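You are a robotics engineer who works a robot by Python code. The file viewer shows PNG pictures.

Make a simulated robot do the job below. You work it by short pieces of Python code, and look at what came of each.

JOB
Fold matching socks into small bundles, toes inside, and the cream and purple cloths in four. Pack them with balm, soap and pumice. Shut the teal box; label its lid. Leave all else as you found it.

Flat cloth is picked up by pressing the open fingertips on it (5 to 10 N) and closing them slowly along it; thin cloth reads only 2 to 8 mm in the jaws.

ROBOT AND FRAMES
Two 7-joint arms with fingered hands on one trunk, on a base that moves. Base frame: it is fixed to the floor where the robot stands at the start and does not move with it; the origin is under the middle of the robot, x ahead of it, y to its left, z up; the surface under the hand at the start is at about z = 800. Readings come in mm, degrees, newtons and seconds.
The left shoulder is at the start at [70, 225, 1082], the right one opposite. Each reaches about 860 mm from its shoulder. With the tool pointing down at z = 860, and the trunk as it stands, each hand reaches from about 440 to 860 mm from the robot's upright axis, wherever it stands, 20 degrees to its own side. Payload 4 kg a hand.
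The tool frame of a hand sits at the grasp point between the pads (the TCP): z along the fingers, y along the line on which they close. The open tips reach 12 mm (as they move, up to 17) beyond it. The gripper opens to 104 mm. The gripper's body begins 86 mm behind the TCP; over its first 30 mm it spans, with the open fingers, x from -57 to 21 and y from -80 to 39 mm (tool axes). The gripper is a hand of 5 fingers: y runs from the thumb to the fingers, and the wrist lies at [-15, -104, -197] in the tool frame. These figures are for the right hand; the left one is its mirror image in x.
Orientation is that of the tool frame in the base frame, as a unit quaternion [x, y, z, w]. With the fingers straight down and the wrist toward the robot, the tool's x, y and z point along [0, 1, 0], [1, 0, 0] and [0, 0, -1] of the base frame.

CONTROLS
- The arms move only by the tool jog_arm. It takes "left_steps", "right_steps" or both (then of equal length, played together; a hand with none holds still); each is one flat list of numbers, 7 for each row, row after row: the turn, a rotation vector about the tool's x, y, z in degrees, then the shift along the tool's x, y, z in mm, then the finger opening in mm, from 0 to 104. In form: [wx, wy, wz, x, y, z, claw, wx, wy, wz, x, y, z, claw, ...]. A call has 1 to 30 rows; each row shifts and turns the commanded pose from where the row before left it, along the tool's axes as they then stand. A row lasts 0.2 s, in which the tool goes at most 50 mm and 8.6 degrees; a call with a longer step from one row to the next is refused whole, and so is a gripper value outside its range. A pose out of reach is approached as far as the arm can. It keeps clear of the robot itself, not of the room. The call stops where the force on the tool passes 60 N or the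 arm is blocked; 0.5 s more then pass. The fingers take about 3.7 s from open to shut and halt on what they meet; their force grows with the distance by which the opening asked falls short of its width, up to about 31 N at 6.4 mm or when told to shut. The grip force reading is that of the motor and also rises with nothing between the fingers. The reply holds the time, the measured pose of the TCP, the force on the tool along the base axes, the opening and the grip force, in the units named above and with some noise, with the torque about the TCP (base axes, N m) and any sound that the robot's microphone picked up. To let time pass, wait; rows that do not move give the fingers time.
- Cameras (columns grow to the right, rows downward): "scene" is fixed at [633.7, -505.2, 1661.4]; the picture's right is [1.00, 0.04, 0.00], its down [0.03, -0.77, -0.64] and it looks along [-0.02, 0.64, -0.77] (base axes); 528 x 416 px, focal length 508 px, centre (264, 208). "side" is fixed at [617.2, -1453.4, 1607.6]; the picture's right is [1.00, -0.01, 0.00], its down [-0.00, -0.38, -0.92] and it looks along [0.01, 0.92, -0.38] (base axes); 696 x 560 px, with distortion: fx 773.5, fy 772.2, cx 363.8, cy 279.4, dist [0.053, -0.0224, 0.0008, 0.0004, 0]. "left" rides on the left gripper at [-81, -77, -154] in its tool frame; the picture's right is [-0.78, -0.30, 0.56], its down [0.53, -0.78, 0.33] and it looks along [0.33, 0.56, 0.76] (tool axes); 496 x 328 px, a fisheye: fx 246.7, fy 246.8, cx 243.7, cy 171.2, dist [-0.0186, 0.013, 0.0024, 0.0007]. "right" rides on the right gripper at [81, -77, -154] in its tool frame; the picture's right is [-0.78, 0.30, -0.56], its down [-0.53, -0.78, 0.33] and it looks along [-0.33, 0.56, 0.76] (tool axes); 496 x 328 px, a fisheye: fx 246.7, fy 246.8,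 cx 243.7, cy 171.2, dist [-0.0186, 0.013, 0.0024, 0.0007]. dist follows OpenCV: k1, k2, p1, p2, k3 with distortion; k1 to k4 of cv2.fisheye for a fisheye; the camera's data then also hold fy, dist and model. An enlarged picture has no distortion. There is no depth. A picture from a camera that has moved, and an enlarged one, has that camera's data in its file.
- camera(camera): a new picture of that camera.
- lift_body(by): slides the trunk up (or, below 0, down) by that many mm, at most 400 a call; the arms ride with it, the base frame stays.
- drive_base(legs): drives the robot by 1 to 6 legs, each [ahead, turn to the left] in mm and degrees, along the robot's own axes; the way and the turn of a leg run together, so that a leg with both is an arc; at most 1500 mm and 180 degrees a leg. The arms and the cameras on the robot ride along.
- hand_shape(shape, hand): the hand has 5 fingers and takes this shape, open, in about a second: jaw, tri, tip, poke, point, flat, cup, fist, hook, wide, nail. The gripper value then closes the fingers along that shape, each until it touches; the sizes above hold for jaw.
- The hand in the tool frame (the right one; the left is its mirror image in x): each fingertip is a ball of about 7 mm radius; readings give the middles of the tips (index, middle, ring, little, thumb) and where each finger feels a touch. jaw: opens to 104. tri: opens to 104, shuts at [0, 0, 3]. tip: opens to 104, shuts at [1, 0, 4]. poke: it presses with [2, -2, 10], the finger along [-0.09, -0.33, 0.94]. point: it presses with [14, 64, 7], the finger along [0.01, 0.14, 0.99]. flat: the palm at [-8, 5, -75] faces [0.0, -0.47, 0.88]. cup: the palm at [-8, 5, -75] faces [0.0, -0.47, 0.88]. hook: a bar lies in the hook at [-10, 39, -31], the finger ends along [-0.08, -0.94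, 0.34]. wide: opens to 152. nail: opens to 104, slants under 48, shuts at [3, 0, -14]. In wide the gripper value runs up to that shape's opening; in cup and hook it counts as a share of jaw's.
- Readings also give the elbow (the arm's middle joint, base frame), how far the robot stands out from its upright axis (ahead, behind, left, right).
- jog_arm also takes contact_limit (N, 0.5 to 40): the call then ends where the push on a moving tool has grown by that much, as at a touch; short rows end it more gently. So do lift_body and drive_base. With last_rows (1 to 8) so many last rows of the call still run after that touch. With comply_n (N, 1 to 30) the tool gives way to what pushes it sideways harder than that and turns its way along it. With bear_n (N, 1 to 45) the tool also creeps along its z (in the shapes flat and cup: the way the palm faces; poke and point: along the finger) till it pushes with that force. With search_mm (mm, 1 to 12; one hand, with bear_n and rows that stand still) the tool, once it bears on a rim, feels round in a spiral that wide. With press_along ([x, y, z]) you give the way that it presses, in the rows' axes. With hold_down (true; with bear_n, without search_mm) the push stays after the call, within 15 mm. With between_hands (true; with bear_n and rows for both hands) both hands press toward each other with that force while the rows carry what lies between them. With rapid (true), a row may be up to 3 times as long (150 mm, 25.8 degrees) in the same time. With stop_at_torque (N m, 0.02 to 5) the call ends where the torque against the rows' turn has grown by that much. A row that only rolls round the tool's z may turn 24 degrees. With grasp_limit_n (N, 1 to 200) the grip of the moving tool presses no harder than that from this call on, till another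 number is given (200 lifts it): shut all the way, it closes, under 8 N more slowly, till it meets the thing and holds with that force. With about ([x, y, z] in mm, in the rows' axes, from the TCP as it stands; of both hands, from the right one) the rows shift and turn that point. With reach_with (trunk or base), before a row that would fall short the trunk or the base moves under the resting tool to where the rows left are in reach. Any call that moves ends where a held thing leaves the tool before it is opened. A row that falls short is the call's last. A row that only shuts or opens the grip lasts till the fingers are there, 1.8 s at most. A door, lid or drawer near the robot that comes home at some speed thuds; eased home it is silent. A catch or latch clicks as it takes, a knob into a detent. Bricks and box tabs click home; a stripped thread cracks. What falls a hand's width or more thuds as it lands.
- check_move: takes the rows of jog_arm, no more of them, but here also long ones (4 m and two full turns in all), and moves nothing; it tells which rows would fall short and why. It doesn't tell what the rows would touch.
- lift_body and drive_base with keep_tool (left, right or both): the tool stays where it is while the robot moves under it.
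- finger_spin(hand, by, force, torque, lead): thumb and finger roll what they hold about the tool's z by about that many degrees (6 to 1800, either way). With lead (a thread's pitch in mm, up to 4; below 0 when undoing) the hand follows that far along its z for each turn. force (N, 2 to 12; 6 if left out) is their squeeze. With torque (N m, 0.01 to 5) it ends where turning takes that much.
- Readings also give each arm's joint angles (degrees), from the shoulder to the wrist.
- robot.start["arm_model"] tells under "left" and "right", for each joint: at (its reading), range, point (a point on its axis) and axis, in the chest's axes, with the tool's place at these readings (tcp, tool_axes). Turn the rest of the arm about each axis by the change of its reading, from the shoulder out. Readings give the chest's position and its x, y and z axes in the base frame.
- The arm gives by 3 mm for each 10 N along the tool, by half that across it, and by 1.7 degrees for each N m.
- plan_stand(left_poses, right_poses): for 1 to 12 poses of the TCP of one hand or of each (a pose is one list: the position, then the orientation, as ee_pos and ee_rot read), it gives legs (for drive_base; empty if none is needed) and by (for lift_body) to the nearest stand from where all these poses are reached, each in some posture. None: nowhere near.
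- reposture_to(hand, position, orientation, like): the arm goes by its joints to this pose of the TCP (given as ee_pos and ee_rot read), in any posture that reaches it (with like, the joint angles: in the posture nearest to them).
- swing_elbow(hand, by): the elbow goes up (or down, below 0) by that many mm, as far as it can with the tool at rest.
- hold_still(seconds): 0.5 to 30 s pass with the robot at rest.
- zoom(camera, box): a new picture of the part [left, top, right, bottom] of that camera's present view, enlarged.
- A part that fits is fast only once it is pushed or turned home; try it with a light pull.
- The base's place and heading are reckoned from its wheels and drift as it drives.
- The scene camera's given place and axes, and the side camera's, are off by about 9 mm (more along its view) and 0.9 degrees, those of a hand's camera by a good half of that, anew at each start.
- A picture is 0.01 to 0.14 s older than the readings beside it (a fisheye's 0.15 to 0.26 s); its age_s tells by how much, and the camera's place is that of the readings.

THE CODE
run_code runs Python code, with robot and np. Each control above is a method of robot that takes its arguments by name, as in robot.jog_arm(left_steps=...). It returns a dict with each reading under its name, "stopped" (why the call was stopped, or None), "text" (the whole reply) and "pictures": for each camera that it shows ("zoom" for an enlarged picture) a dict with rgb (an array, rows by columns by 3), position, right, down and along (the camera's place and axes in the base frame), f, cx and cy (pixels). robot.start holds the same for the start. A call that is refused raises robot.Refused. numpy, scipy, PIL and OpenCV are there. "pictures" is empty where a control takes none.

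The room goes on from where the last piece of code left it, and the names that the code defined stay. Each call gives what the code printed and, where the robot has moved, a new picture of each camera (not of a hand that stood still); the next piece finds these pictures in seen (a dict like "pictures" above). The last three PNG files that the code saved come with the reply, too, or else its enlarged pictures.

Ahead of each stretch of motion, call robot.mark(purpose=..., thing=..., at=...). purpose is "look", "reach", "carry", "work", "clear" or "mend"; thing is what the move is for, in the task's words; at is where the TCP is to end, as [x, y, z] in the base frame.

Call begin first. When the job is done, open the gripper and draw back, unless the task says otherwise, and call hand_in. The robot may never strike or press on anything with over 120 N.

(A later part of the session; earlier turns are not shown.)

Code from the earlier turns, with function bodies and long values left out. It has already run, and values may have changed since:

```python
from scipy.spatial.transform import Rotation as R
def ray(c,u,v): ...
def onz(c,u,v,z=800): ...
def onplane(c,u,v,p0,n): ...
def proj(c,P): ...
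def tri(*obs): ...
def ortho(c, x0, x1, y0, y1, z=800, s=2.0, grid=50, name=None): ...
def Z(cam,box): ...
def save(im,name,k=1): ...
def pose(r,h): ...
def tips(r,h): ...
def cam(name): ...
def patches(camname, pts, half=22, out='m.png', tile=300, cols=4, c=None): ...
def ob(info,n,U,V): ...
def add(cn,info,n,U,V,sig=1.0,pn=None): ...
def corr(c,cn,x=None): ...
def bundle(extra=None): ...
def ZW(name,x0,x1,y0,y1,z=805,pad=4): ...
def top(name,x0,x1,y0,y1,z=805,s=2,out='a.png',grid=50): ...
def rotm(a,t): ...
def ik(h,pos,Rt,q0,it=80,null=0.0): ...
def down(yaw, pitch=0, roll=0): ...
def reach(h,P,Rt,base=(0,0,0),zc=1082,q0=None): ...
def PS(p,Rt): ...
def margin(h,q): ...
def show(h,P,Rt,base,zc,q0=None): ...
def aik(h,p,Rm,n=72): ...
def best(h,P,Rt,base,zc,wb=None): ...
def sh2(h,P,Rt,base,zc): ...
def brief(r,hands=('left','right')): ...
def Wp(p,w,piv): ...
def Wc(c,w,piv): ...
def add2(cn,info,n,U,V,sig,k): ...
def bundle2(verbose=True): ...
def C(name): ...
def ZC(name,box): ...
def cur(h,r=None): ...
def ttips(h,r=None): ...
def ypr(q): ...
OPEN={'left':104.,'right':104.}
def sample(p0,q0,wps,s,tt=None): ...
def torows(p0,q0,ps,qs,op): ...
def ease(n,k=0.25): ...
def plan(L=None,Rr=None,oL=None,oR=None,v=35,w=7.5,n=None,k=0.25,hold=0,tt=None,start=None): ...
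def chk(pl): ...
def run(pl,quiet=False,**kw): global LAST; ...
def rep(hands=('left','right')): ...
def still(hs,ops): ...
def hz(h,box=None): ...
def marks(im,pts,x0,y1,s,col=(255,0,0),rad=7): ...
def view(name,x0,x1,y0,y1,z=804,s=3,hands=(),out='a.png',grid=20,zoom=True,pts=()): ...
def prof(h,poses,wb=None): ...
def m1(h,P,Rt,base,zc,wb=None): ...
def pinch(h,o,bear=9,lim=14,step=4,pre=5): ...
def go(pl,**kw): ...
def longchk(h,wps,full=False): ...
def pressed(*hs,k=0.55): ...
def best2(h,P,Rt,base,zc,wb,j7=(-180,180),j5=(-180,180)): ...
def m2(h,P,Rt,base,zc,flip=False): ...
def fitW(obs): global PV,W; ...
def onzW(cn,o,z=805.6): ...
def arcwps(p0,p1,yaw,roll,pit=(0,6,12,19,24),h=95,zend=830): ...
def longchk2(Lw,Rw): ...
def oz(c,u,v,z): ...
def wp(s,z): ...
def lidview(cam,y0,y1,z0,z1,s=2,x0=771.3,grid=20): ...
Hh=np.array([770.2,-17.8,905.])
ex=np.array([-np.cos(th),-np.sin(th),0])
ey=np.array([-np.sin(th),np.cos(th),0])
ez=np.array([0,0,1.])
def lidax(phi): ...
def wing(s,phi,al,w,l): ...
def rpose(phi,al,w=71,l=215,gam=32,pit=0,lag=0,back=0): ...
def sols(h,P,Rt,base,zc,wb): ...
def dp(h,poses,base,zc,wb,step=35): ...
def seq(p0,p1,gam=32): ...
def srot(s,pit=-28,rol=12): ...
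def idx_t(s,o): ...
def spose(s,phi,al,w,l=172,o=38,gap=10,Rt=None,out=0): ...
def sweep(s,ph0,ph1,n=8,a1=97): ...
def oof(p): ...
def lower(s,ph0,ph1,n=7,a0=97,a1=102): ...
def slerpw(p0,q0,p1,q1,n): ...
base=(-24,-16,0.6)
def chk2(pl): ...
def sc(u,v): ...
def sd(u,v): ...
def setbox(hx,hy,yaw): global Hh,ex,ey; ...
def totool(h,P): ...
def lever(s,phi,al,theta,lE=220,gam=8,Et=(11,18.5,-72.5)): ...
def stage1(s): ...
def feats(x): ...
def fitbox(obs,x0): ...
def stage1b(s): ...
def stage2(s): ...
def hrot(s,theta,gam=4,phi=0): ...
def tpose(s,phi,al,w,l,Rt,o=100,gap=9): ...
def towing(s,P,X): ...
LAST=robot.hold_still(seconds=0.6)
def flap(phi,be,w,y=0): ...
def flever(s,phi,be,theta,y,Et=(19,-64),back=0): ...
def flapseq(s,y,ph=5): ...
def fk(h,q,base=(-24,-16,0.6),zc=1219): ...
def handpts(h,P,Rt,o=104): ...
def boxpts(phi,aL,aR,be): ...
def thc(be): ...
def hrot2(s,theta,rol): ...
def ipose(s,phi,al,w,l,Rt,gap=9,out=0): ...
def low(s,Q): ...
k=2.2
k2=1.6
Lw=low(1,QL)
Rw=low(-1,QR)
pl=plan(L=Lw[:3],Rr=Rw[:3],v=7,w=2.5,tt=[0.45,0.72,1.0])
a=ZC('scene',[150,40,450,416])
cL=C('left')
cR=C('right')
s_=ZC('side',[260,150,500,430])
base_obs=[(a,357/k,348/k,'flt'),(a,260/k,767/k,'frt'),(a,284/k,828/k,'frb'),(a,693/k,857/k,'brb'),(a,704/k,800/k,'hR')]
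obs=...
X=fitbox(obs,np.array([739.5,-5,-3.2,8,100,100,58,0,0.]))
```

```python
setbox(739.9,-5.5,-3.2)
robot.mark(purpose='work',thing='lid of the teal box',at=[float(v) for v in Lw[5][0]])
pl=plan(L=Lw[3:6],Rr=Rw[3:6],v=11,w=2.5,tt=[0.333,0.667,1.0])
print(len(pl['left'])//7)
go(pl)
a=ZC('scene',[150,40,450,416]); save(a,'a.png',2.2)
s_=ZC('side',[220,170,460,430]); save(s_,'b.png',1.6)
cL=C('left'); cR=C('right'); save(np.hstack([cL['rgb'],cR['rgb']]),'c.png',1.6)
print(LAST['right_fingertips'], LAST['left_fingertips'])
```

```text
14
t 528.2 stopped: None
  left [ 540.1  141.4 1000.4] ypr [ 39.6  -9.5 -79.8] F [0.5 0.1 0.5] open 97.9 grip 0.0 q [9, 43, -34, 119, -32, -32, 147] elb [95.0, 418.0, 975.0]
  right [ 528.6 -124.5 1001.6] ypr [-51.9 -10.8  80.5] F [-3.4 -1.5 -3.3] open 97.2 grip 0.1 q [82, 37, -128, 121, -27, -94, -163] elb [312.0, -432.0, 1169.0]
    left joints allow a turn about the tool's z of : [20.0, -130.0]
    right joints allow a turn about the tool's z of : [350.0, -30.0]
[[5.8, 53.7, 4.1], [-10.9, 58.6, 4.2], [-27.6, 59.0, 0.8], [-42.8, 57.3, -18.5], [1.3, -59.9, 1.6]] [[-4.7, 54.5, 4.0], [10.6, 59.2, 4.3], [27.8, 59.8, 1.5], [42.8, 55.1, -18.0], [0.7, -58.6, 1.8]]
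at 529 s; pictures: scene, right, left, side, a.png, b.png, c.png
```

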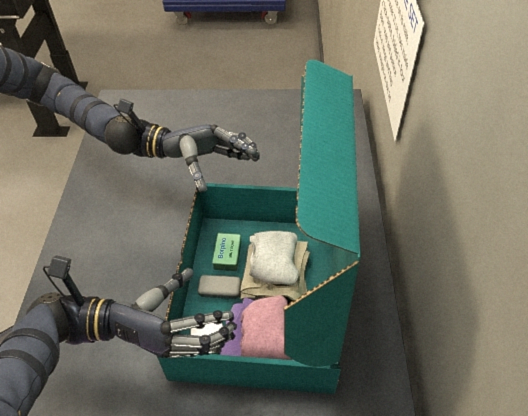

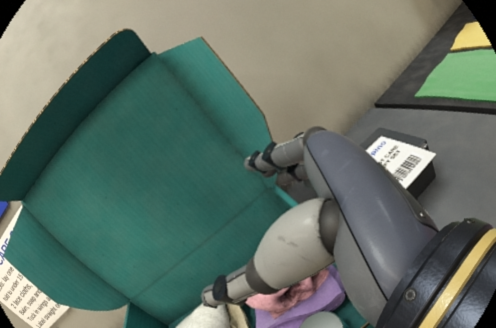

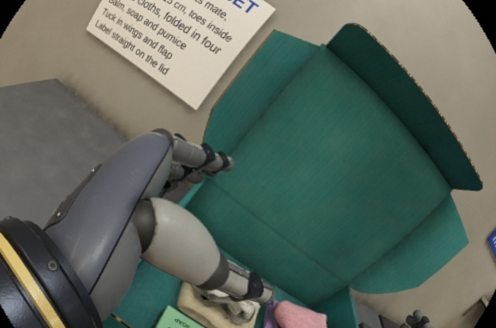

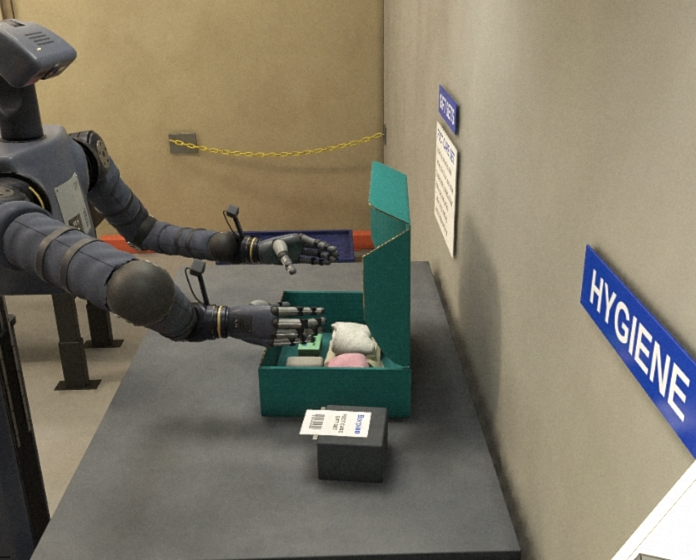

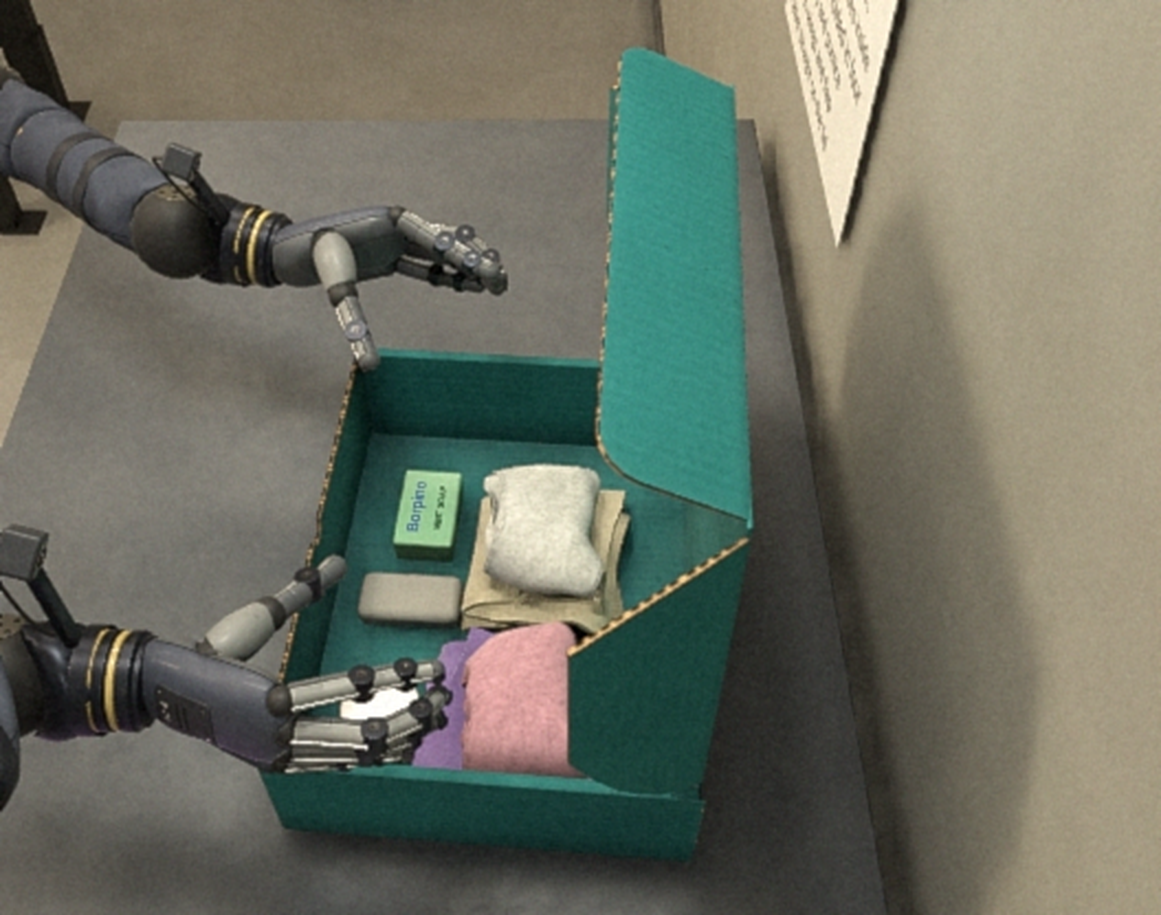

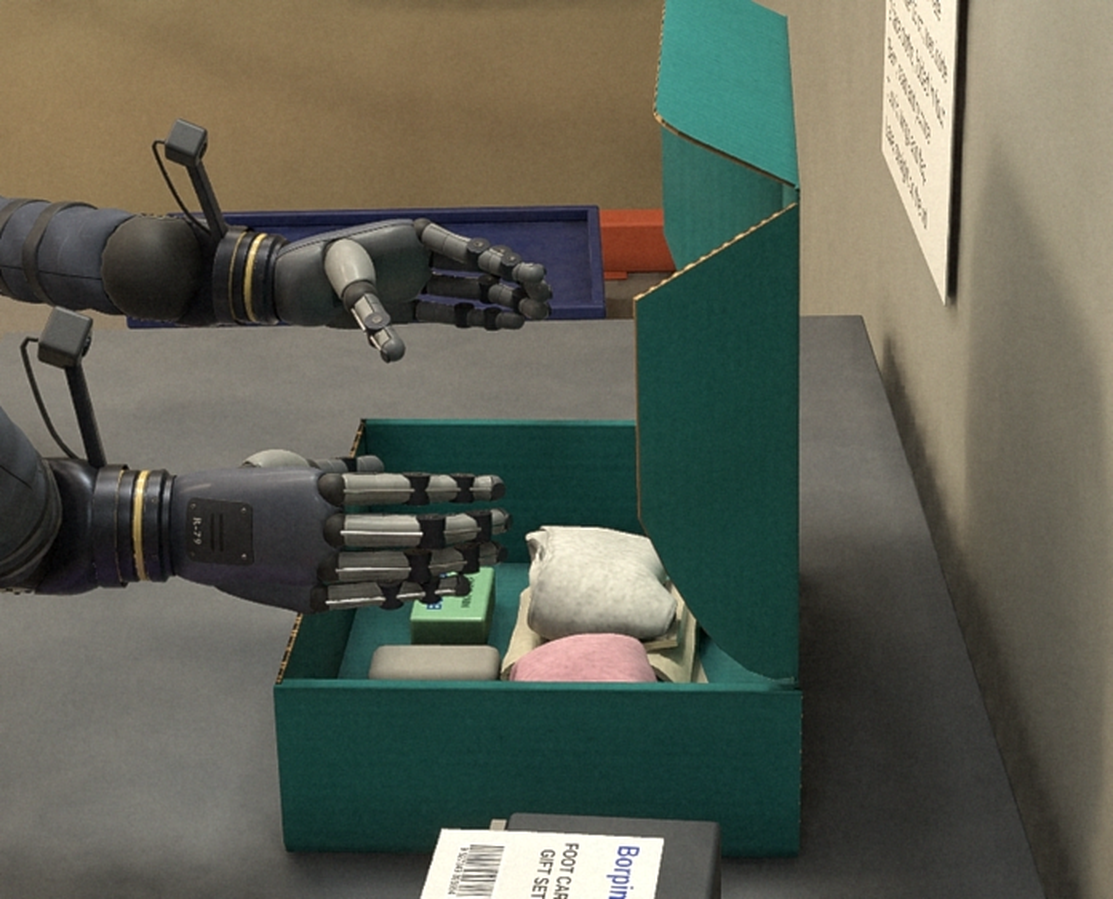

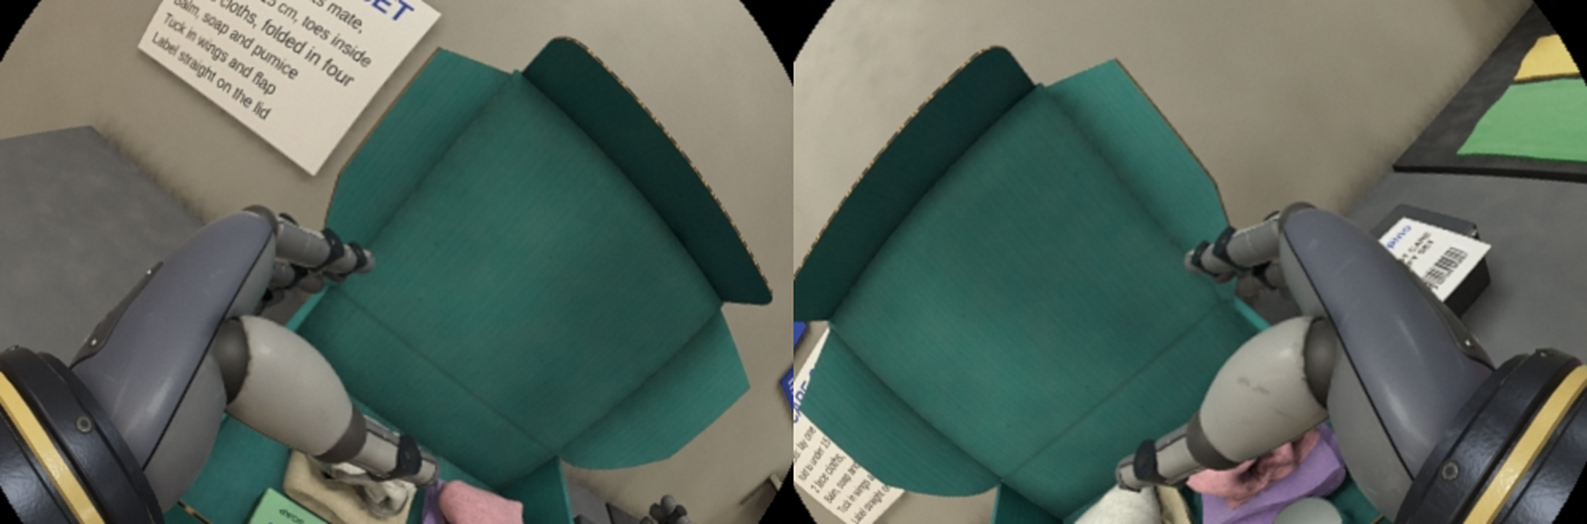

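```python
setbox(739.9,-6,-3.1)
def bpose(s,phi,theta=-7,gam=0,l=218,o=56,u=157,n=-9.5,lag=0):
    eL,eN=lidax(phi); Rt=hrot(s,theta,gam=gam,phi=phi)
    if lag: Rt=R.from_rotvec(-ey*np.radians(-lag))*Rt
    return Hh+l*eL+s*u*ey+n*eN-Rt.apply([2.5*s,o/2+7,4]),Rt
for h,s in (('left',1),('right',-1)):
  for gam in (-15,0,15):
    ps=[bpose(s,p,gam=gam) for p in (0,10,20,30,40,50,62)]
    for wb in (0,1,-1):
        m,pth=dp(h,ps,base,1219,wb)
        if m>0: print(h,gam,wb,round(m,1),pth[[0,3,-1]].tolist())
        else: print(h,gam,wb,m,pth if isinstance(pth,list) else '')
```

```text
left -15 0 -1 [0, 53, 53, 42, 37, 32, 0]
left -15 1 -1 [0, 38, 53, 48, 43, 39, 0]
left -15 -1 -1 [0, 0, 0, 0, 0, 0, 0]
left 0 0 -1 [0, 52, 52, 40, 35, 33, 30]
left 0 1 -1 [0, 32, 47, 46, 41, 39, 37]
left 0 -1 -1 [0, 0, 0, 0, 0, 0, 0]
left 15 0 21.4 [[73, 16, -7, 23, 88, -76, 1], [38, 18, 5, 71, 99, -71, -14], [22, 16, 7, 69, 123, -79, -64]]
left 15 1 10.2 [[93, 22, -133, 23, 33, 66, 162], [44, 39, -31, 71, -43, 50, 153], [22, 16, 7, 69, -57, 79, 116]]
left 15 -1 -1 [0, 0, 0, 0, 0, 0, 0]
right -15 0 21.1 [[84, 34, -115, 48, -129, -56, -31], [74, 42, -108, 62, -128, -70, -71], [59, 34, -100, 47, -142, -94, -98]]
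right -15 1 24.7 [[86, 33, -121, 48, 57, 58, 147], [80, 40, -121, 62, 61, 74, 106], [50, 34, -76, 47, 20, 90, 90]]
right -15 -1 -1 [0, 0, 0, 0, 0, 0, 0]
right 0 0 33.4 [[56, 26, -24, 52, 117, -56, 14], [31, 20, -3, 76, 117, -60, -16], [21, 13, 5, 68, 126, -82, -62]]
right 0 1 22.3 [[93, 36, -123, 52, 43, 49, 150], [47, 46, -53, 76, -2, 43, 131], [21, 13, 5, 68, -54, 82, 118]]
right 0 -1 -1 [0, 0, 0, 0, 0, 0, 0]
right 15 0 38.2 [[62, 30, -34, 56, 109, -55, 19], [30, 31, -12, 88, 110, -46, -9], [12, 15, 4, 84, 123, -65, -64]]
right 15 1 17.3 [[102, 35, -130, 56, 32, 43, 153], [49, 53, -55, 88, -12, 27, 135], [12, 12, 8, 84, -61, 68, 118]]
right 15 -1 -1 [0, 0, 0, 0, 0, 0, 0]
at 529 s; pictures: none, as the robot has not moved
```

```python
def bp(s,phi,u,n,l,theta,gam,o):
    eL,eN=lidax(phi); Rt=hrot(s,theta,gam=gam,phi=phi)
    return Hh+l*eL+s*u*ey+n*eN-Rt.apply([-6*s,o/2+7,3.5]),Rt   # index tip centre at (u,n,l)
def unl(s,phi,P):
    eL,eN=lidax(phi); d=np.atleast_2d(P)-Hh; return np.c_[s*d@ey,d@eN,d@eL].round(0)
def tipsat(s,P,Rt,o):
    return P+Rt.apply(np.array([[-6*s,o/2+7,3.5],[11*s,o/2+7,4],[28*s,o/2+8,0],[43*s,o/2+7,-17],[0,-o/2-8,2]]))
G=20
appr=[(0,258,85,195,30,8,85),(0,252,-2,222,14,16,58),(0,205,-16,226,2,G,56),(0,153,-13,226,-9,G,56)]
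lowr=[(p,153,-9.5,226,-9,G,56) for p in (10,22,35,48,62)]
for h,s in (('left',1),('right',-1)):
    Ws=[bp(s,*x) for x in appr+lowr]
    for x,w in zip(appr+lowr,Ws): print(h,x[0],w[0].round(0),unl(s,x[0],tipsat(s,*w,x[-1])).tolist())
    longchk(h,Ws)
    for wb in (0,1):
        m,pth=dp(h,Ws[1:],base,1219,wb,step=45); print(wb,m,pth.tolist() if m>0 else pth if isinstance(pth,list) else '')
```

```text
left 0 [ 623.  238. 1095.] [[258.0, 85.0, 195.0], [260.0, 86.0, 178.0], [266.0, 88.0, 162.0], [281.0, 99.0, 149.0], [210.0, 173.0, 189.0]]
left 0 [ 719.  244. 1122.] [[252.0, -2.0, 222.0], [256.0, -1.0, 206.0], [265.0, 0.0, 190.0], [284.0, 6.0, 181.0], [237.0, 70.0, 217.0]]
left 0 [ 732.  204. 1127.] [[205.0, -16.0, 226.0], [210.0, -16.0, 210.0], [220.0, -16.0, 195.0], [241.0, -15.0, 187.0], [206.0, 55.0, 221.0]]
left 0 [ 728.  159. 1127.] [[153.0, -13.0, 226.0], [158.0, -14.0, 210.0], [168.0, -16.0, 195.0], [189.0, -19.0, 187.0], [168.0, 57.0, 221.0]]
left 10 [ 687.  161. 1119.] [[153.0, -10.0, 226.0], [158.0, -10.0, 210.0], [168.0, -13.0, 195.0], [189.0, -15.0, 187.0], [168.0, 60.0, 221.0]]
left 22 [ 643.  163. 1101.] [[153.0, -9.0, 226.0], [158.0, -10.0, 210.0], [168.0, -13.0, 195.0], [189.0, -15.0, 187.0], [168.0, 60.0, 221.0]]
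left 35 [ 602.  165. 1073.] [[153.0, -9.0, 226.0], [158.0, -10.0, 210.0], [168.0, -13.0, 195.0], [189.0, -15.0, 187.0], [168.0, 60.0, 221.0]]
left 48 [ 568.  167. 1035.] [[153.0, -10.0, 226.0], [158.0, -10.0, 210.0], [168.0, -13.0, 195.0], [189.0, -15.0, 187.0], [168.0, 60.0, 221.0]]
left 62 [542. 169. 988.] [[153.0, -10.0, 226.0], [158.0, -10.0, 210.0], [168.0, -13.0, 195.0], [189.0, -15.0, 187.0], [168.0, 60.0, 221.0]]
left every row is in reach

0 -1 [53, 52, 0, 53, 53, 40, 34, 34]
1 -1 [43, 32, 0, 30, 40, 44, 39, 39]
right 0 [ 597. -236. 1095.] [[258.0, 85.0, 195.0], [260.0, 86.0, 178.0], [266.0, 88.0, 162.0], [281.0, 99.0, 149.0], [210.0, 173.0, 189.0]]
right 0 [ 692. -252. 1122.] [[252.0, -2.0, 222.0], [256.0, -1.0, 206.0], [265.0, 0.0, 190.0], [284.0, 6.0, 181.0], [237.0, 70.0, 217.0]]
right 0 [ 709. -214. 1127.] [[205.0, -16.0, 226.0], [210.0, -16.0, 210.0], [220.0, -16.0, 195.0], [241.0, -15.0, 187.0], [206.0, 55.0, 221.0]]
right 0 [ 710. -168. 1127.] [[153.0, -13.0, 226.0], [158.0, -14.0, 210.0], [168.0, -16.0, 195.0], [189.0, -19.0, 187.0], [168.0, 57.0, 221.0]]
right 10 [ 669. -166. 1119.] [[153.0, -10.0, 226.0], [158.0, -10.0, 210.0], [168.0, -13.0, 195.0], [189.0, -15.0, 187.0], [168.0, 60.0, 221.0]]
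right 22 [ 626. -164. 1101.] [[153.0, -9.0, 226.0], [158.0, -10.0, 210.0], [168.0, -13.0, 195.0], [189.0, -15.0, 187.0], [168.0, 60.0, 221.0]]
right 35 [ 584. -162. 1073.] [[153.0, -9.0, 226.0], [158.0, -10.0, 210.0], [168.0, -13.0, 195.0], [189.0, -15.0, 187.0], [168.0, 60.0, 221.0]]
right 48 [ 550. -160. 1035.] [[153.0, -10.0, 226.0], [158.0, -10.0, 210.0], [168.0, -13.0, 195.0], [189.0, -15.0, 187.0], [168.0, 60.0, 221.0]]
right 62 [ 524. -158.  988.] [[153.0, -10.0, 226.0], [158.0, -10.0, 210.0], [168.0, -13.0, 195.0], [189.0, -15.0, 187.0], [168.0, 60.0, 221.0]]
right every row is in reach

0 41.40977539042659 [[53, 49, -40, 79, 97, -32, 46], [60, 38, -37, 64, 102, -49, 29], [67, 31, -40, 52, 111, -57, 16], [57, 39, -39, 70, 114, -47, 12], [42, 40, -28, 84, 111, -42, 2], [27, 34, -14, 92, 111, -42, -15], [16, 27, -5, 94, 116, -47, -39], [10, 18, 2, 89, 122, -58, -65]]
1 13.95064230778479 [[103, 55, -120, 79, 32, 14, 146], [105, 43, -129, 64, 25, 31, 157], [102, 34, -129, 52, 25, 44, 158], [97, 46, -113, 70, 16, 32, 146], [68, 54, -74, 84, -16, 25, 150], [34, 47, -33, 92, -45, 30, 151], [17, 12, 9, 94, -81, 62, 147], [11, 12, 9, 89, -67, 64, 119]]
at 531 s; pictures: scene, side
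```

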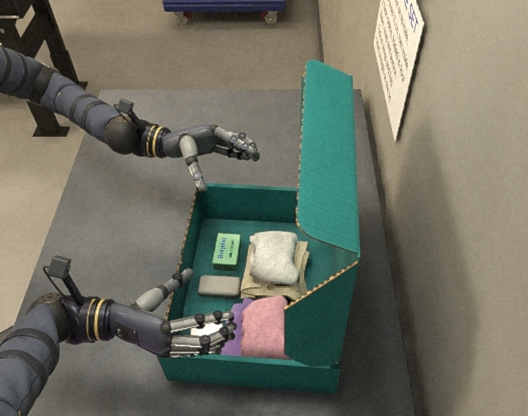

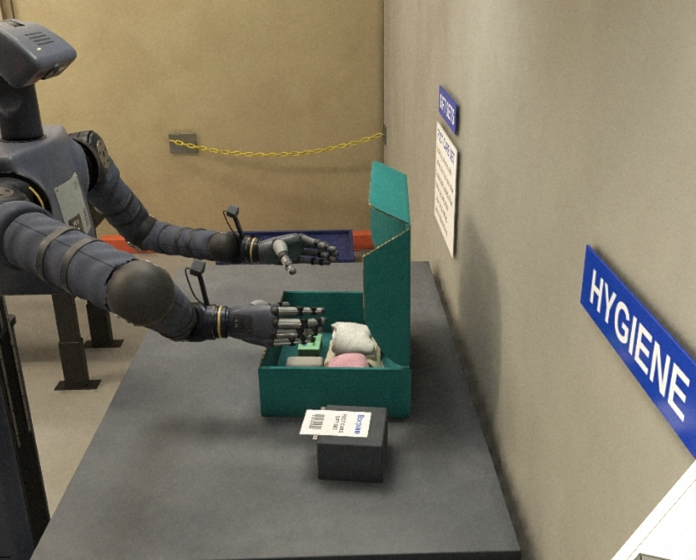

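```python
obs=base_obs+[(a,569/k,653/k,'Rt'),(a,746/k,539/k,'Rr'),(a,751/k,524/k,'cR'),(a,734/k,88/k,'cL'),(s_,636/k2,298/k2,'Rt'),(s_,797/k2,203/k2,'Rr'),(s_,799/k2,188/k2,'cR'),
(cL,439/1.6,48/1.6,'Lt'),(cL,512/1.6,73/1.6,'Lr'),(cR,(1117-793.6)/1.6,59/1.6,'Rt'),(cR,(1047-793.6)/1.6,85/1.6,'Rr'),(cL,749/1.6,386/1.6,'Rt')]
X=fitbox(obs,np.array([739.5,-5,-3.2,0,60,60,58,0,0.]))
setbox(739.9,-6,-3.1)
appr=[(0,268,78,195,32,10,80),(0,264,-12,222,20,18,56),(0,229,-21,226,14,22,56),(0,191,-14,226,5,22,56),(0,153,-10,226,-9,G,56)]
for h,s in (('left',1),('right',-1)):
    Ws=[bp(s,*x) for x in appr+lowr]
    for x,w in zip(appr,Ws): print(h,x[0],w[0].round(0),unl(s,x[0],tipsat(s,*w,x[-1]))[[0,2,4]].tolist())
    longchk(h,Ws)
    for wb in (0,1):
        m,pth=dp(h,Ws,base,1219,wb,step=50); print(wb,m,pth.tolist() if m>0 else pth if isinstance(pth,list) else '')
```

```text
[740.4  -4.   -3.    1.   57.4  58.8  58.    0.3   0.1] res [1.  0.7 1.4 3.  1.3 0.9 0.3 0.7 0.5 0.3 0.8 1.  2.  0.4 1.1 5.2 0.7]
left 0 [ 633.  247. 1095.] [[268.0, 78.0, 195.0], [276.0, 82.0, 162.0], [220.0, 160.0, 189.0]]
left 0 [ 731.  252. 1122.] [[264.0, -12.0, 222.0], [277.0, -8.0, 191.0], [243.0, 56.0, 217.0]]
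left 0 [ 738.  220. 1127.] [[229.0, -21.0, 226.0], [245.0, -18.0, 196.0], [215.0, 49.0, 221.0]]
left 0 [ 729.  188. 1127.] [[191.0, -14.0, 226.0], [207.0, -14.0, 196.0], [188.0, 57.0, 221.0]]
left 0 [ 725.  159. 1127.] [[153.0, -10.0, 226.0], [168.0, -13.0, 195.0], [168.0, 60.0, 221.0]]
left every row is in reach

0 11.343075556385942 [[24, 25, 6, 99, 59, -49, 55], [53, 24, -3, 62, 72, -59, 31], [59, 24, -10, 56, 75, -61, 27], [63, 24, -16, 49, 85, -65, 19], [80, 15, -10, 13, 85, -78, -5], [59, 17, -2, 50, 84, -77, 2], [46, 18, 3, 67, 89, -75, -5], [34, 17, 6, 77, 97, -72, -19], [26, 17, 8, 79, 107, -71, -38], [20, 16, 8, 74, 118, -75, -63]]
1 -1.0 
right 0 [ 606. -246. 1095.] [[268.0, 78.0, 195.0], [276.0, 82.0, 162.0], [220.0, 160.0, 189.0]]
right 0 [ 703. -261. 1122.] [[264.0, -12.0, 222.0], [277.0, -8.0, 191.0], [243.0, 56.0, 217.0]]
right 0 [ 713. -231. 1127.] [[229.0, -21.0, 226.0], [245.0, -18.0, 196.0], [215.0, 49.0, 221.0]]
right 0 [ 708. -198. 1127.] [[191.0, -14.0, 226.0], [207.0, -14.0, 196.0], [188.0, 57.0, 221.0]]
right 0 [ 707. -168. 1127.] [[153.0, -10.0, 226.0], [168.0, -13.0, 195.0], [168.0, 60.0, 221.0]]
right right hand would fall short: row 7, 8, 9, 10 (row 7: joint 7 at its end (1 is at the shoulder); short by 6.0 mm and 2.0 degrees; another posture of the arm reaches the last pose; with reach_with the robot looks for a place from which the rows are in reach)

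0 31.595337442658533 [[18, 12, 12, 112, 41, -55, 62], [42, 19, 6, 82, 55, -62, 44], [48, 17, 4, 76, 55, -66, 39], [51, 16, 2, 70, 62, -70, 32], [60, 15, -1, 53, 74, -75, 18], [48, 15, 3, 70, 76, -73, 15], [37, 14, 6, 84, 80, -69, 5], [26, 13, 8, 92, 87, -64, -11], [17, 12, 9, 94, 99, -62, -33], [11, 12, 9, 89, 113, -64, -61]]
1 -1.0
at 534 s; pictures: scene, side
```

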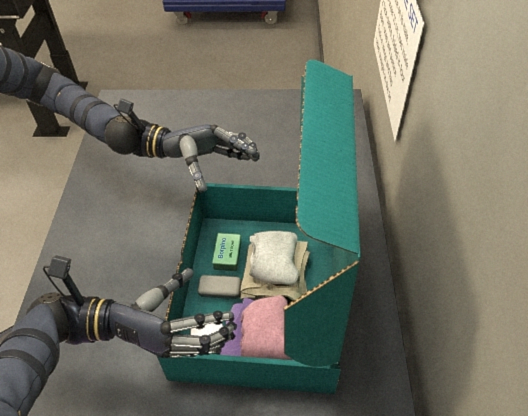

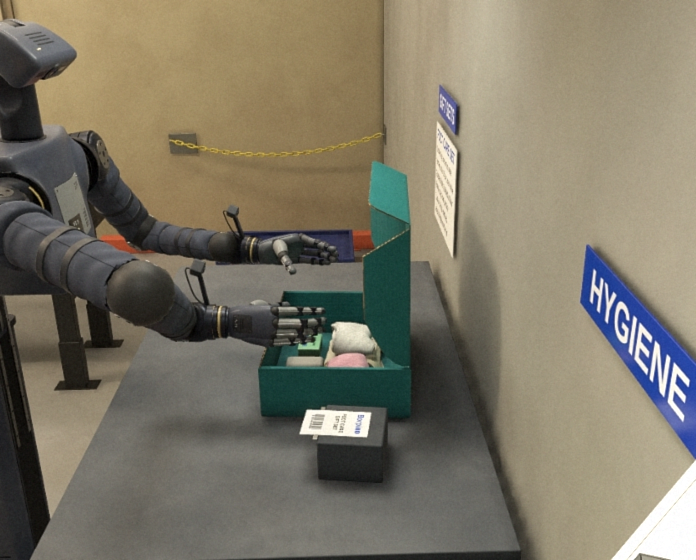

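```python
def lc(h,wps):
    p0,q0=cur(h); rows=torows(p0,q0,np.array([w[0] for w in wps],float),[w[1] for w in wps],[OPEN[h]]*len(wps))
    return robot.check_move(**{h+'_steps':rows})
r=lc('right',[bp(-1,*x) for x in appr+lowr]); print(r['text'][:1500]); print(r.keys())
for g0,g1,g2 in ((0,0,0),(0,5,10),(-10,-5,0),(5,12,12),(0,10,20),(15,25,30),(0,0,20)):
    ap=[(0,268,78,195,32,g0,80),(0,264,-12,222,20,g1,56),(0,229,-21,226,12,g1,56),(0,191,-14,226,3,(g1+g2)/2,56),(0,153,-10,226,-9,g2,56)]
    lw=[(p,153,-9.5,226,-9,g2,56) for p in (10,22,35,48,62)]
    print(g0,g1,g2,lc('right',[bp(-1,*x) for x in ap+lw])['text'].split('right fingertips')[0][:150])
```

```text
right hand would fall short: row 7, 8, 9, 10 (row 7: joint 7 at its end (1 is at the shoulder); short by 6.0 mm and 2.0 degrees; another posture of the arm reaches the last pose; with reach_with the robot looks for a place from which the rows are in reach)
right fingertips at the last pose, as now bent (base frame): [[543.0, -155.0, 1037.0], [559.0, -161.0, 1033.0], [572.0, -170.0, 1027.0], [578.0, -195.0, 1026.0], [492.0, -174.0, 935.0]]
dict_keys(['stopped', 'text', 'right hand would fall short', 'right fingertips at the last pose, as now bent (base frame)', 'pictures'])
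0 0 0 every row is in reach

0 5 10 every row is in reach

-10 -5 0 every row is in reach

5 12 12 every row is in reach

0 10 20 every row is in reach

15 25 30 right hand would fall short: row 8, 9, 10 (row 8: joint 7 at its end (1 is at the shoulder); short by 26.0 mm and 7.0 degrees; another posture of the 
0 0 20 every row is in reach
at 536 s; pictures: scene, side
```

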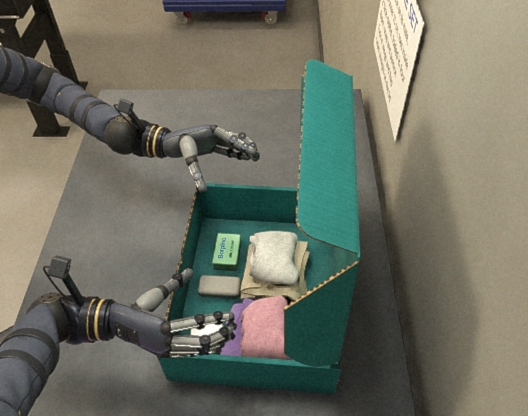

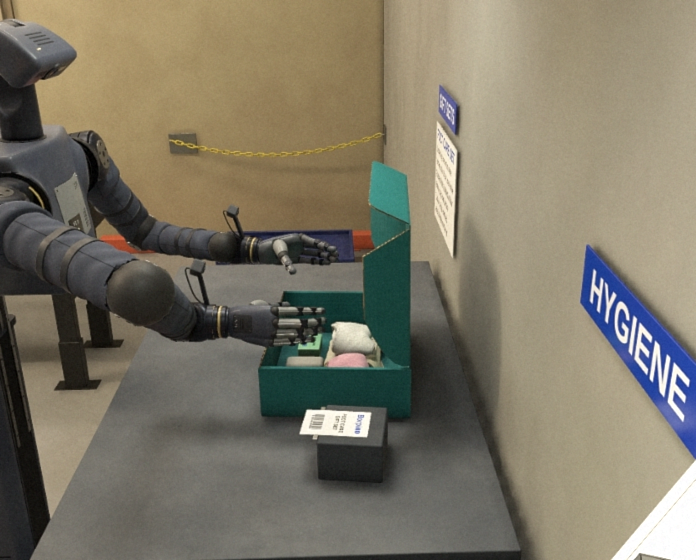

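```python
apL=[(0,268,78,195,32,10,80),(0,264,-12,222,20,18,56),(0,234,-21,226,14,22,56),(0,191,-14,226,5,22,56),(0,153,-10,226,-9,20,56)]
apR=[(0,268,78,195,32,0,80),(0,264,-12,222,20,3,56),(0,234,-21,226,12,5,56),(0,191,-14,226,3,7,56),(0,153,-10,226,-9,10,56)]
lwL=[(p,153,-9.5,226,-9,20,56) for p in (10,22,35,48,62)]; lwR=[(p,153,-9.5,226,-9,10,56) for p in (10,22,35,48,62)]
BL=[bp(1,*x) for x in apL+lwL]; BR=[bp(-1,*x) for x in apR+lwR]
longchk2(BL,BR)
print('right hand pts at 62',handpts('right',*BR[-1],o=56).round(0).tolist())
tt=[0.5,0.85,1.0]
pl=plan(L=BL[:3],Rr=BR[:3],oL=[80,56,56],oR=[80,56,56],v=28,w=6,tt=tt); n=len(pl['left'])//7; print(n,chk2(pl))
bpn=boxpts(1,58,59,58)
for h,Ws in (('left',BL),('right',BR)):
    ps,qs,t=sample(*cur(h),Ws[:3],np.linspace(0,1,25),tt)
    print(h,[int(np.linalg.norm(handpts(h,ps[i],qs[i],o=np.interp(i/24,[0,.5,.85,1],[104,80,56,56]))[:,None]-bpn[None],axis=2).min()) for i in range(25)])
```

```text
every row is in reach

right hand pts at 62 [[537.0, -149.0, 1020.0], [566.0, -159.0, 1006.0], [576.0, -181.0, 1001.0], [508.0, -160.0, 955.0], [540.0, -183.0, 1043.0], [578.0, -203.0, 1025.0], [516.0, -228.0, 1028.0], [565.0, -238.0, 998.0], [496.0, -221.0, 961.0], [398.0, -299.0, 989.0], [463.0, -365.0, 933.0]]
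17 every row is in reach left 
left [92, 81, 72, 64, 57, 51, 47, 45, 43, 44, 45, 47, 48, 50, 51, 37, 24, 16, 19, 27, 32, 34, 32, 26, 19]
right [92, 81, 72, 64, 56, 50, 46, 44, 43, 44, 45, 47, 50, 52, 51, 37, 25, 18, 20, 28, 33, 35, 33, 27, 20]
at 538 s; pictures: scene, side
```

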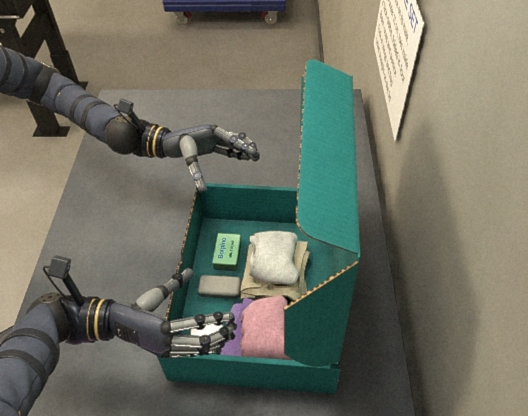

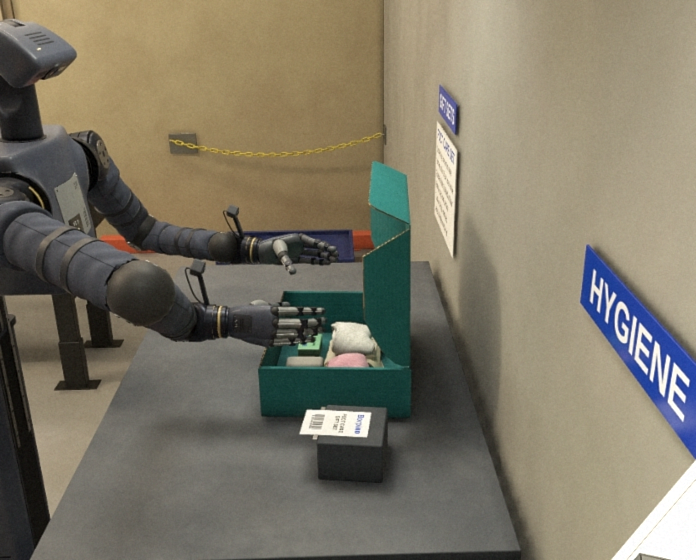

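```python
apL[0]=(0,278,78,195,32,10,80); apL[1]=(0,270,-12,222,20,18,56); apR[0]=(0,278,78,195,32,0,80); apR[1]=(0,270,-12,222,20,3,56)
BL=[bp(1,*x) for x in apL+lwL]; BR=[bp(-1,*x) for x in apR+lwR]
longchk2(BL,BR)
robot.mark(purpose='mend',thing='lid and wings of the teal box (lid slipped from the fingertips)',at=[float(v) for v in BL[2][0]])
pl=plan(L=BL[:3],Rr=BR[:3],oL=[80,56,56],oR=[80,56,56],v=28,w=6,tt=tt)
go(pl)
a=ZC('scene',[150,40,450,416]); save(a,'a.png',2.2)
cL=C('left'); cR=C('right'); save(np.hstack([cL['rgb'],cR['rgb']]),'c.png',1.6)
print(unl(1,0,ttips('left')).tolist()); print(unl(-1,0,ttips('right')).tolist())
longchk2(BL[3:],BR[3:])
```

```text
every row is in reach

t 544.3 stopped: None
  left [ 738.7  224.7 1127.7] ypr [ 10.9  -0.3 -68.2] F [-0.2  1.1 -0.3] open 56.2 grip 0.1 q [103, 40, -127, 55, 20, 31, 162] elb [297.0, 402.0, 1267.0]
  right [ 714.2 -236.3 1124. ] ypr [-15.4  -0.   85.3] F [-3.5 -2.9 -3.9] open 55.8 grip 0.1 q [100, 47, -127, 70, -118, -28, -52] elb [278.9, -477.0, 1249.0]
    left joints allow a turn about the tool's z of : [40.0, -10.0]
    right joints allow a turn about the tool's z of : [30.0, -60.0]
[[233.0, -21.0, 226.0], [239.0, -20.0, 211.0], [249.0, -20.0, 196.0], [265.0, -16.0, 188.0], [219.0, 48.0, 221.0]]
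[[235.0, -22.0, 224.0], [236.0, -21.0, 208.0], [240.0, -21.0, 191.0], [254.0, -19.0, 178.0], [221.0, 48.0, 219.0]]
every row is in reach
at 544 s; pictures: scene, right, left, side, a.png, c.png
```

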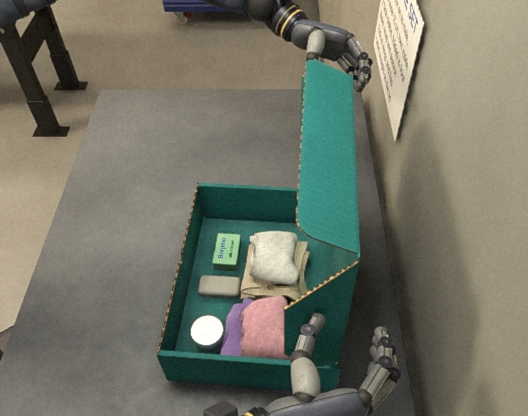

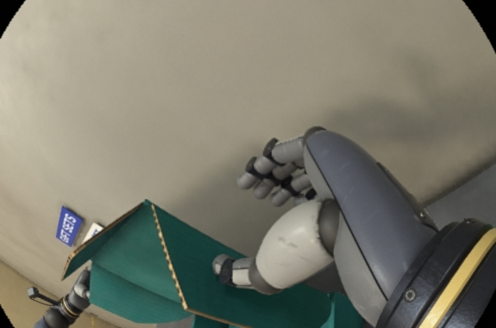

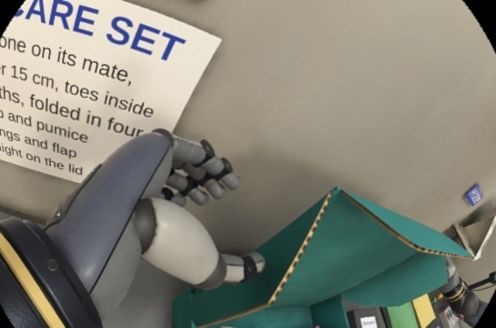

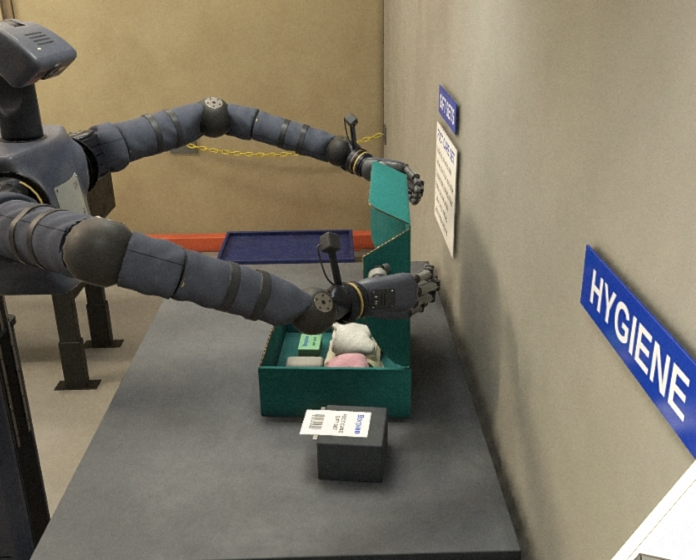

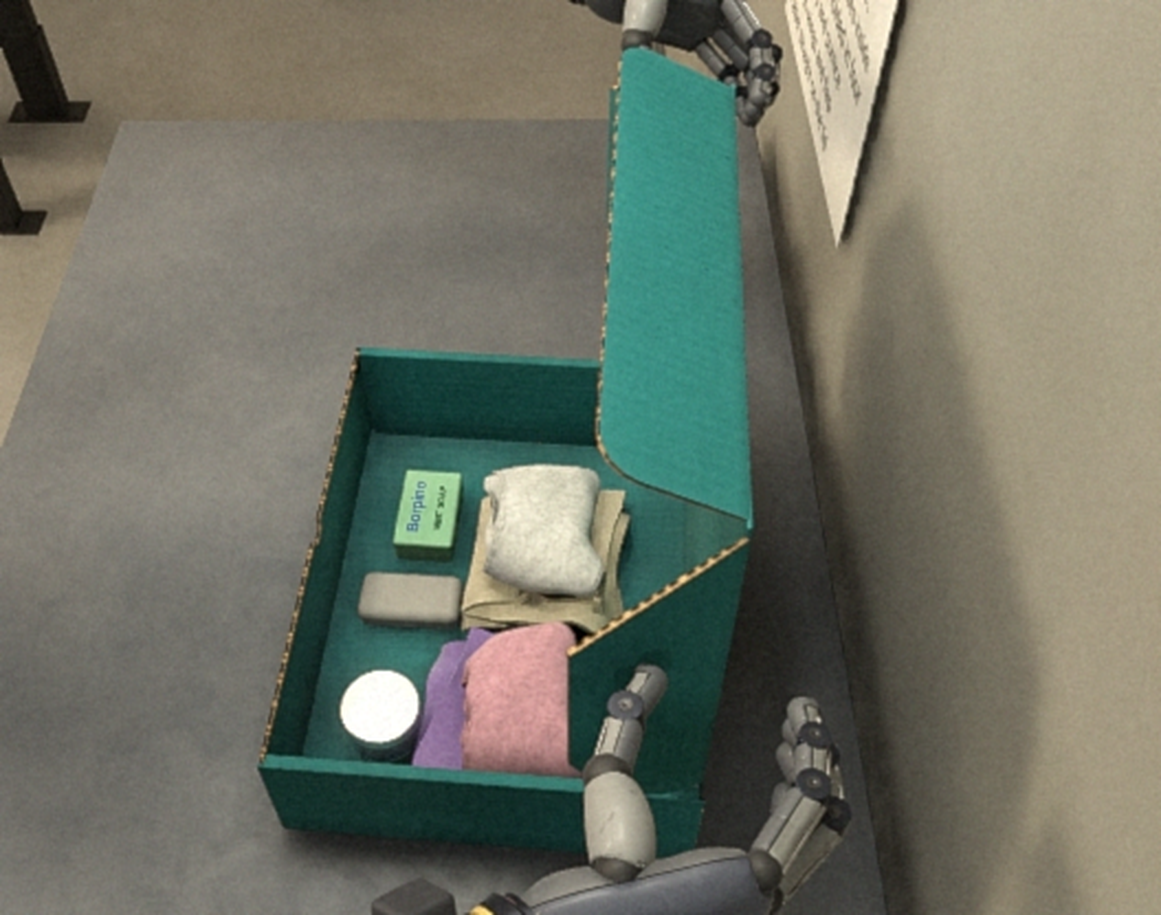

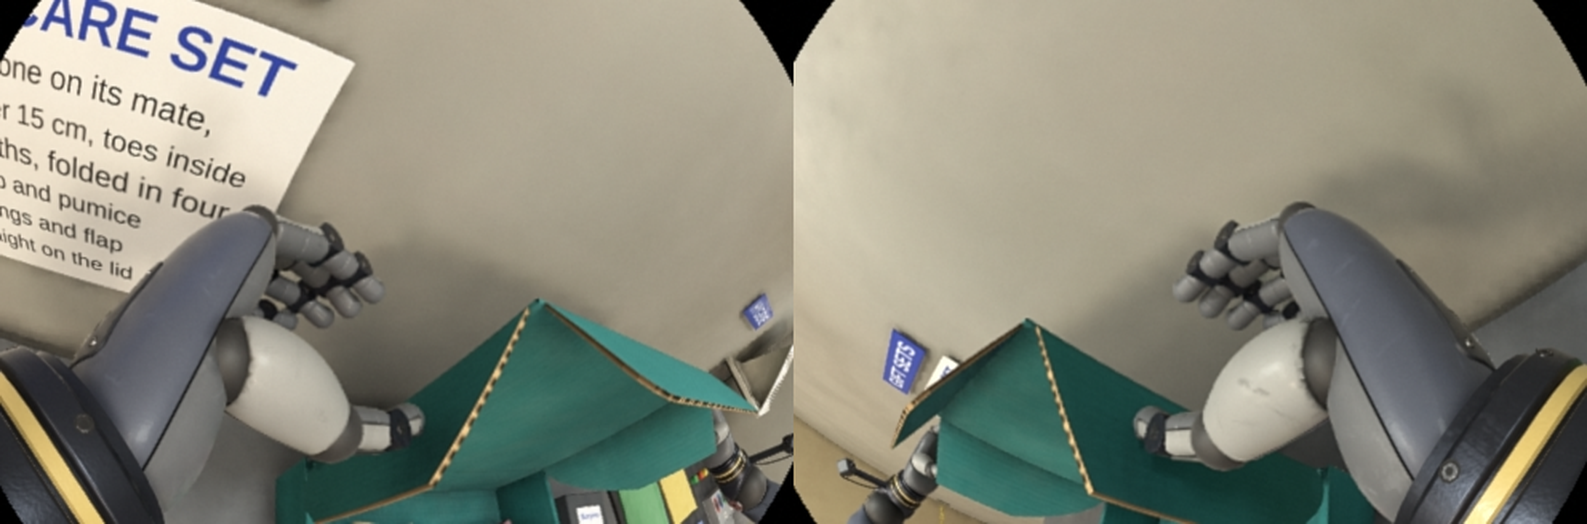

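```python
pL=[(1.5,191,-15,226,5,22,56),(3,165,-13,226,-4,21,56),(10,153,-9.5,226,-9,20,56)]
pR=[(1.5,191,-15,226,3,7,56),(3,165,-13,226,-4,9,56),(10,153,-9.5,226,-9,10,56)]
PL=[bp(1,*x) for x in pL]; PR=[bp(-1,*x) for x in pR]
robot.mark(purpose='work',thing='wings of the teal box',at=[float(v) for v in PL[2][0]])
pl=plan(L=PL,Rr=PR,v=7,w=2.5,tt=[0.42,0.7,1.0]); print(len(pl['left'])//7)
go(pl)
a=ZC('scene',[150,20,450,416]); save(a,'a.png',2.2)
cL=C('left'); cR=C('right'); save(np.hstack([cL['rgb'],cR['rgb']]),'c.png',1.6)
print(unl(1,10,ttips('left')).tolist()); print(unl(-1,10,ttips('right')).tolist())
longchk2(BL[6:],BR[6:])
```

```text
19
t 548.6 stopped: None
  left [ 686.5  161.7 1119. ] ypr [-12.6  -9.7 -68.3] F [2.1 1.7 0.6] open 55.8 grip 0.0 q [96, 36, -119, 49, 19, 52, 148] elb [314.0, 385.0, 1236.0]
  right [ 669.1 -165.7 1118.5] ypr [ 6.2 -9.5 78.5] F [-1.5 -3.3 -3.6] open 56.9 grip 0.0 q [100, 40, -128, 65, -135, -44, -48] elb [302.0, -450.0, 1251.0]
    left_touch : [[-6.6, 29.2, 4.6], None, None, None, [-4.2, -39.4, 10.8]]
    right_touch : [None, None, None, None, [1.3, -35.7, 10.4]]
    left joints allow a turn about the tool's z of : [30.0, -20.0]
    right joints allow a turn about the tool's z of : [50.0, -50.0]
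[[153.0, -9.0, 226.0], [159.0, -10.0, 210.0], [167.0, -13.0, 195.0], [184.0, -16.0, 186.0], [168.0, 60.0, 222.0]]
[[153.0, -10.0, 226.0], [156.0, -10.0, 209.0], [161.0, -11.0, 193.0], [176.0, -15.0, 181.0], [166.0, 60.0, 221.0]]
every row is in reach
at 549 s; pictures: scene, right, left, side, a.png, c.png
```

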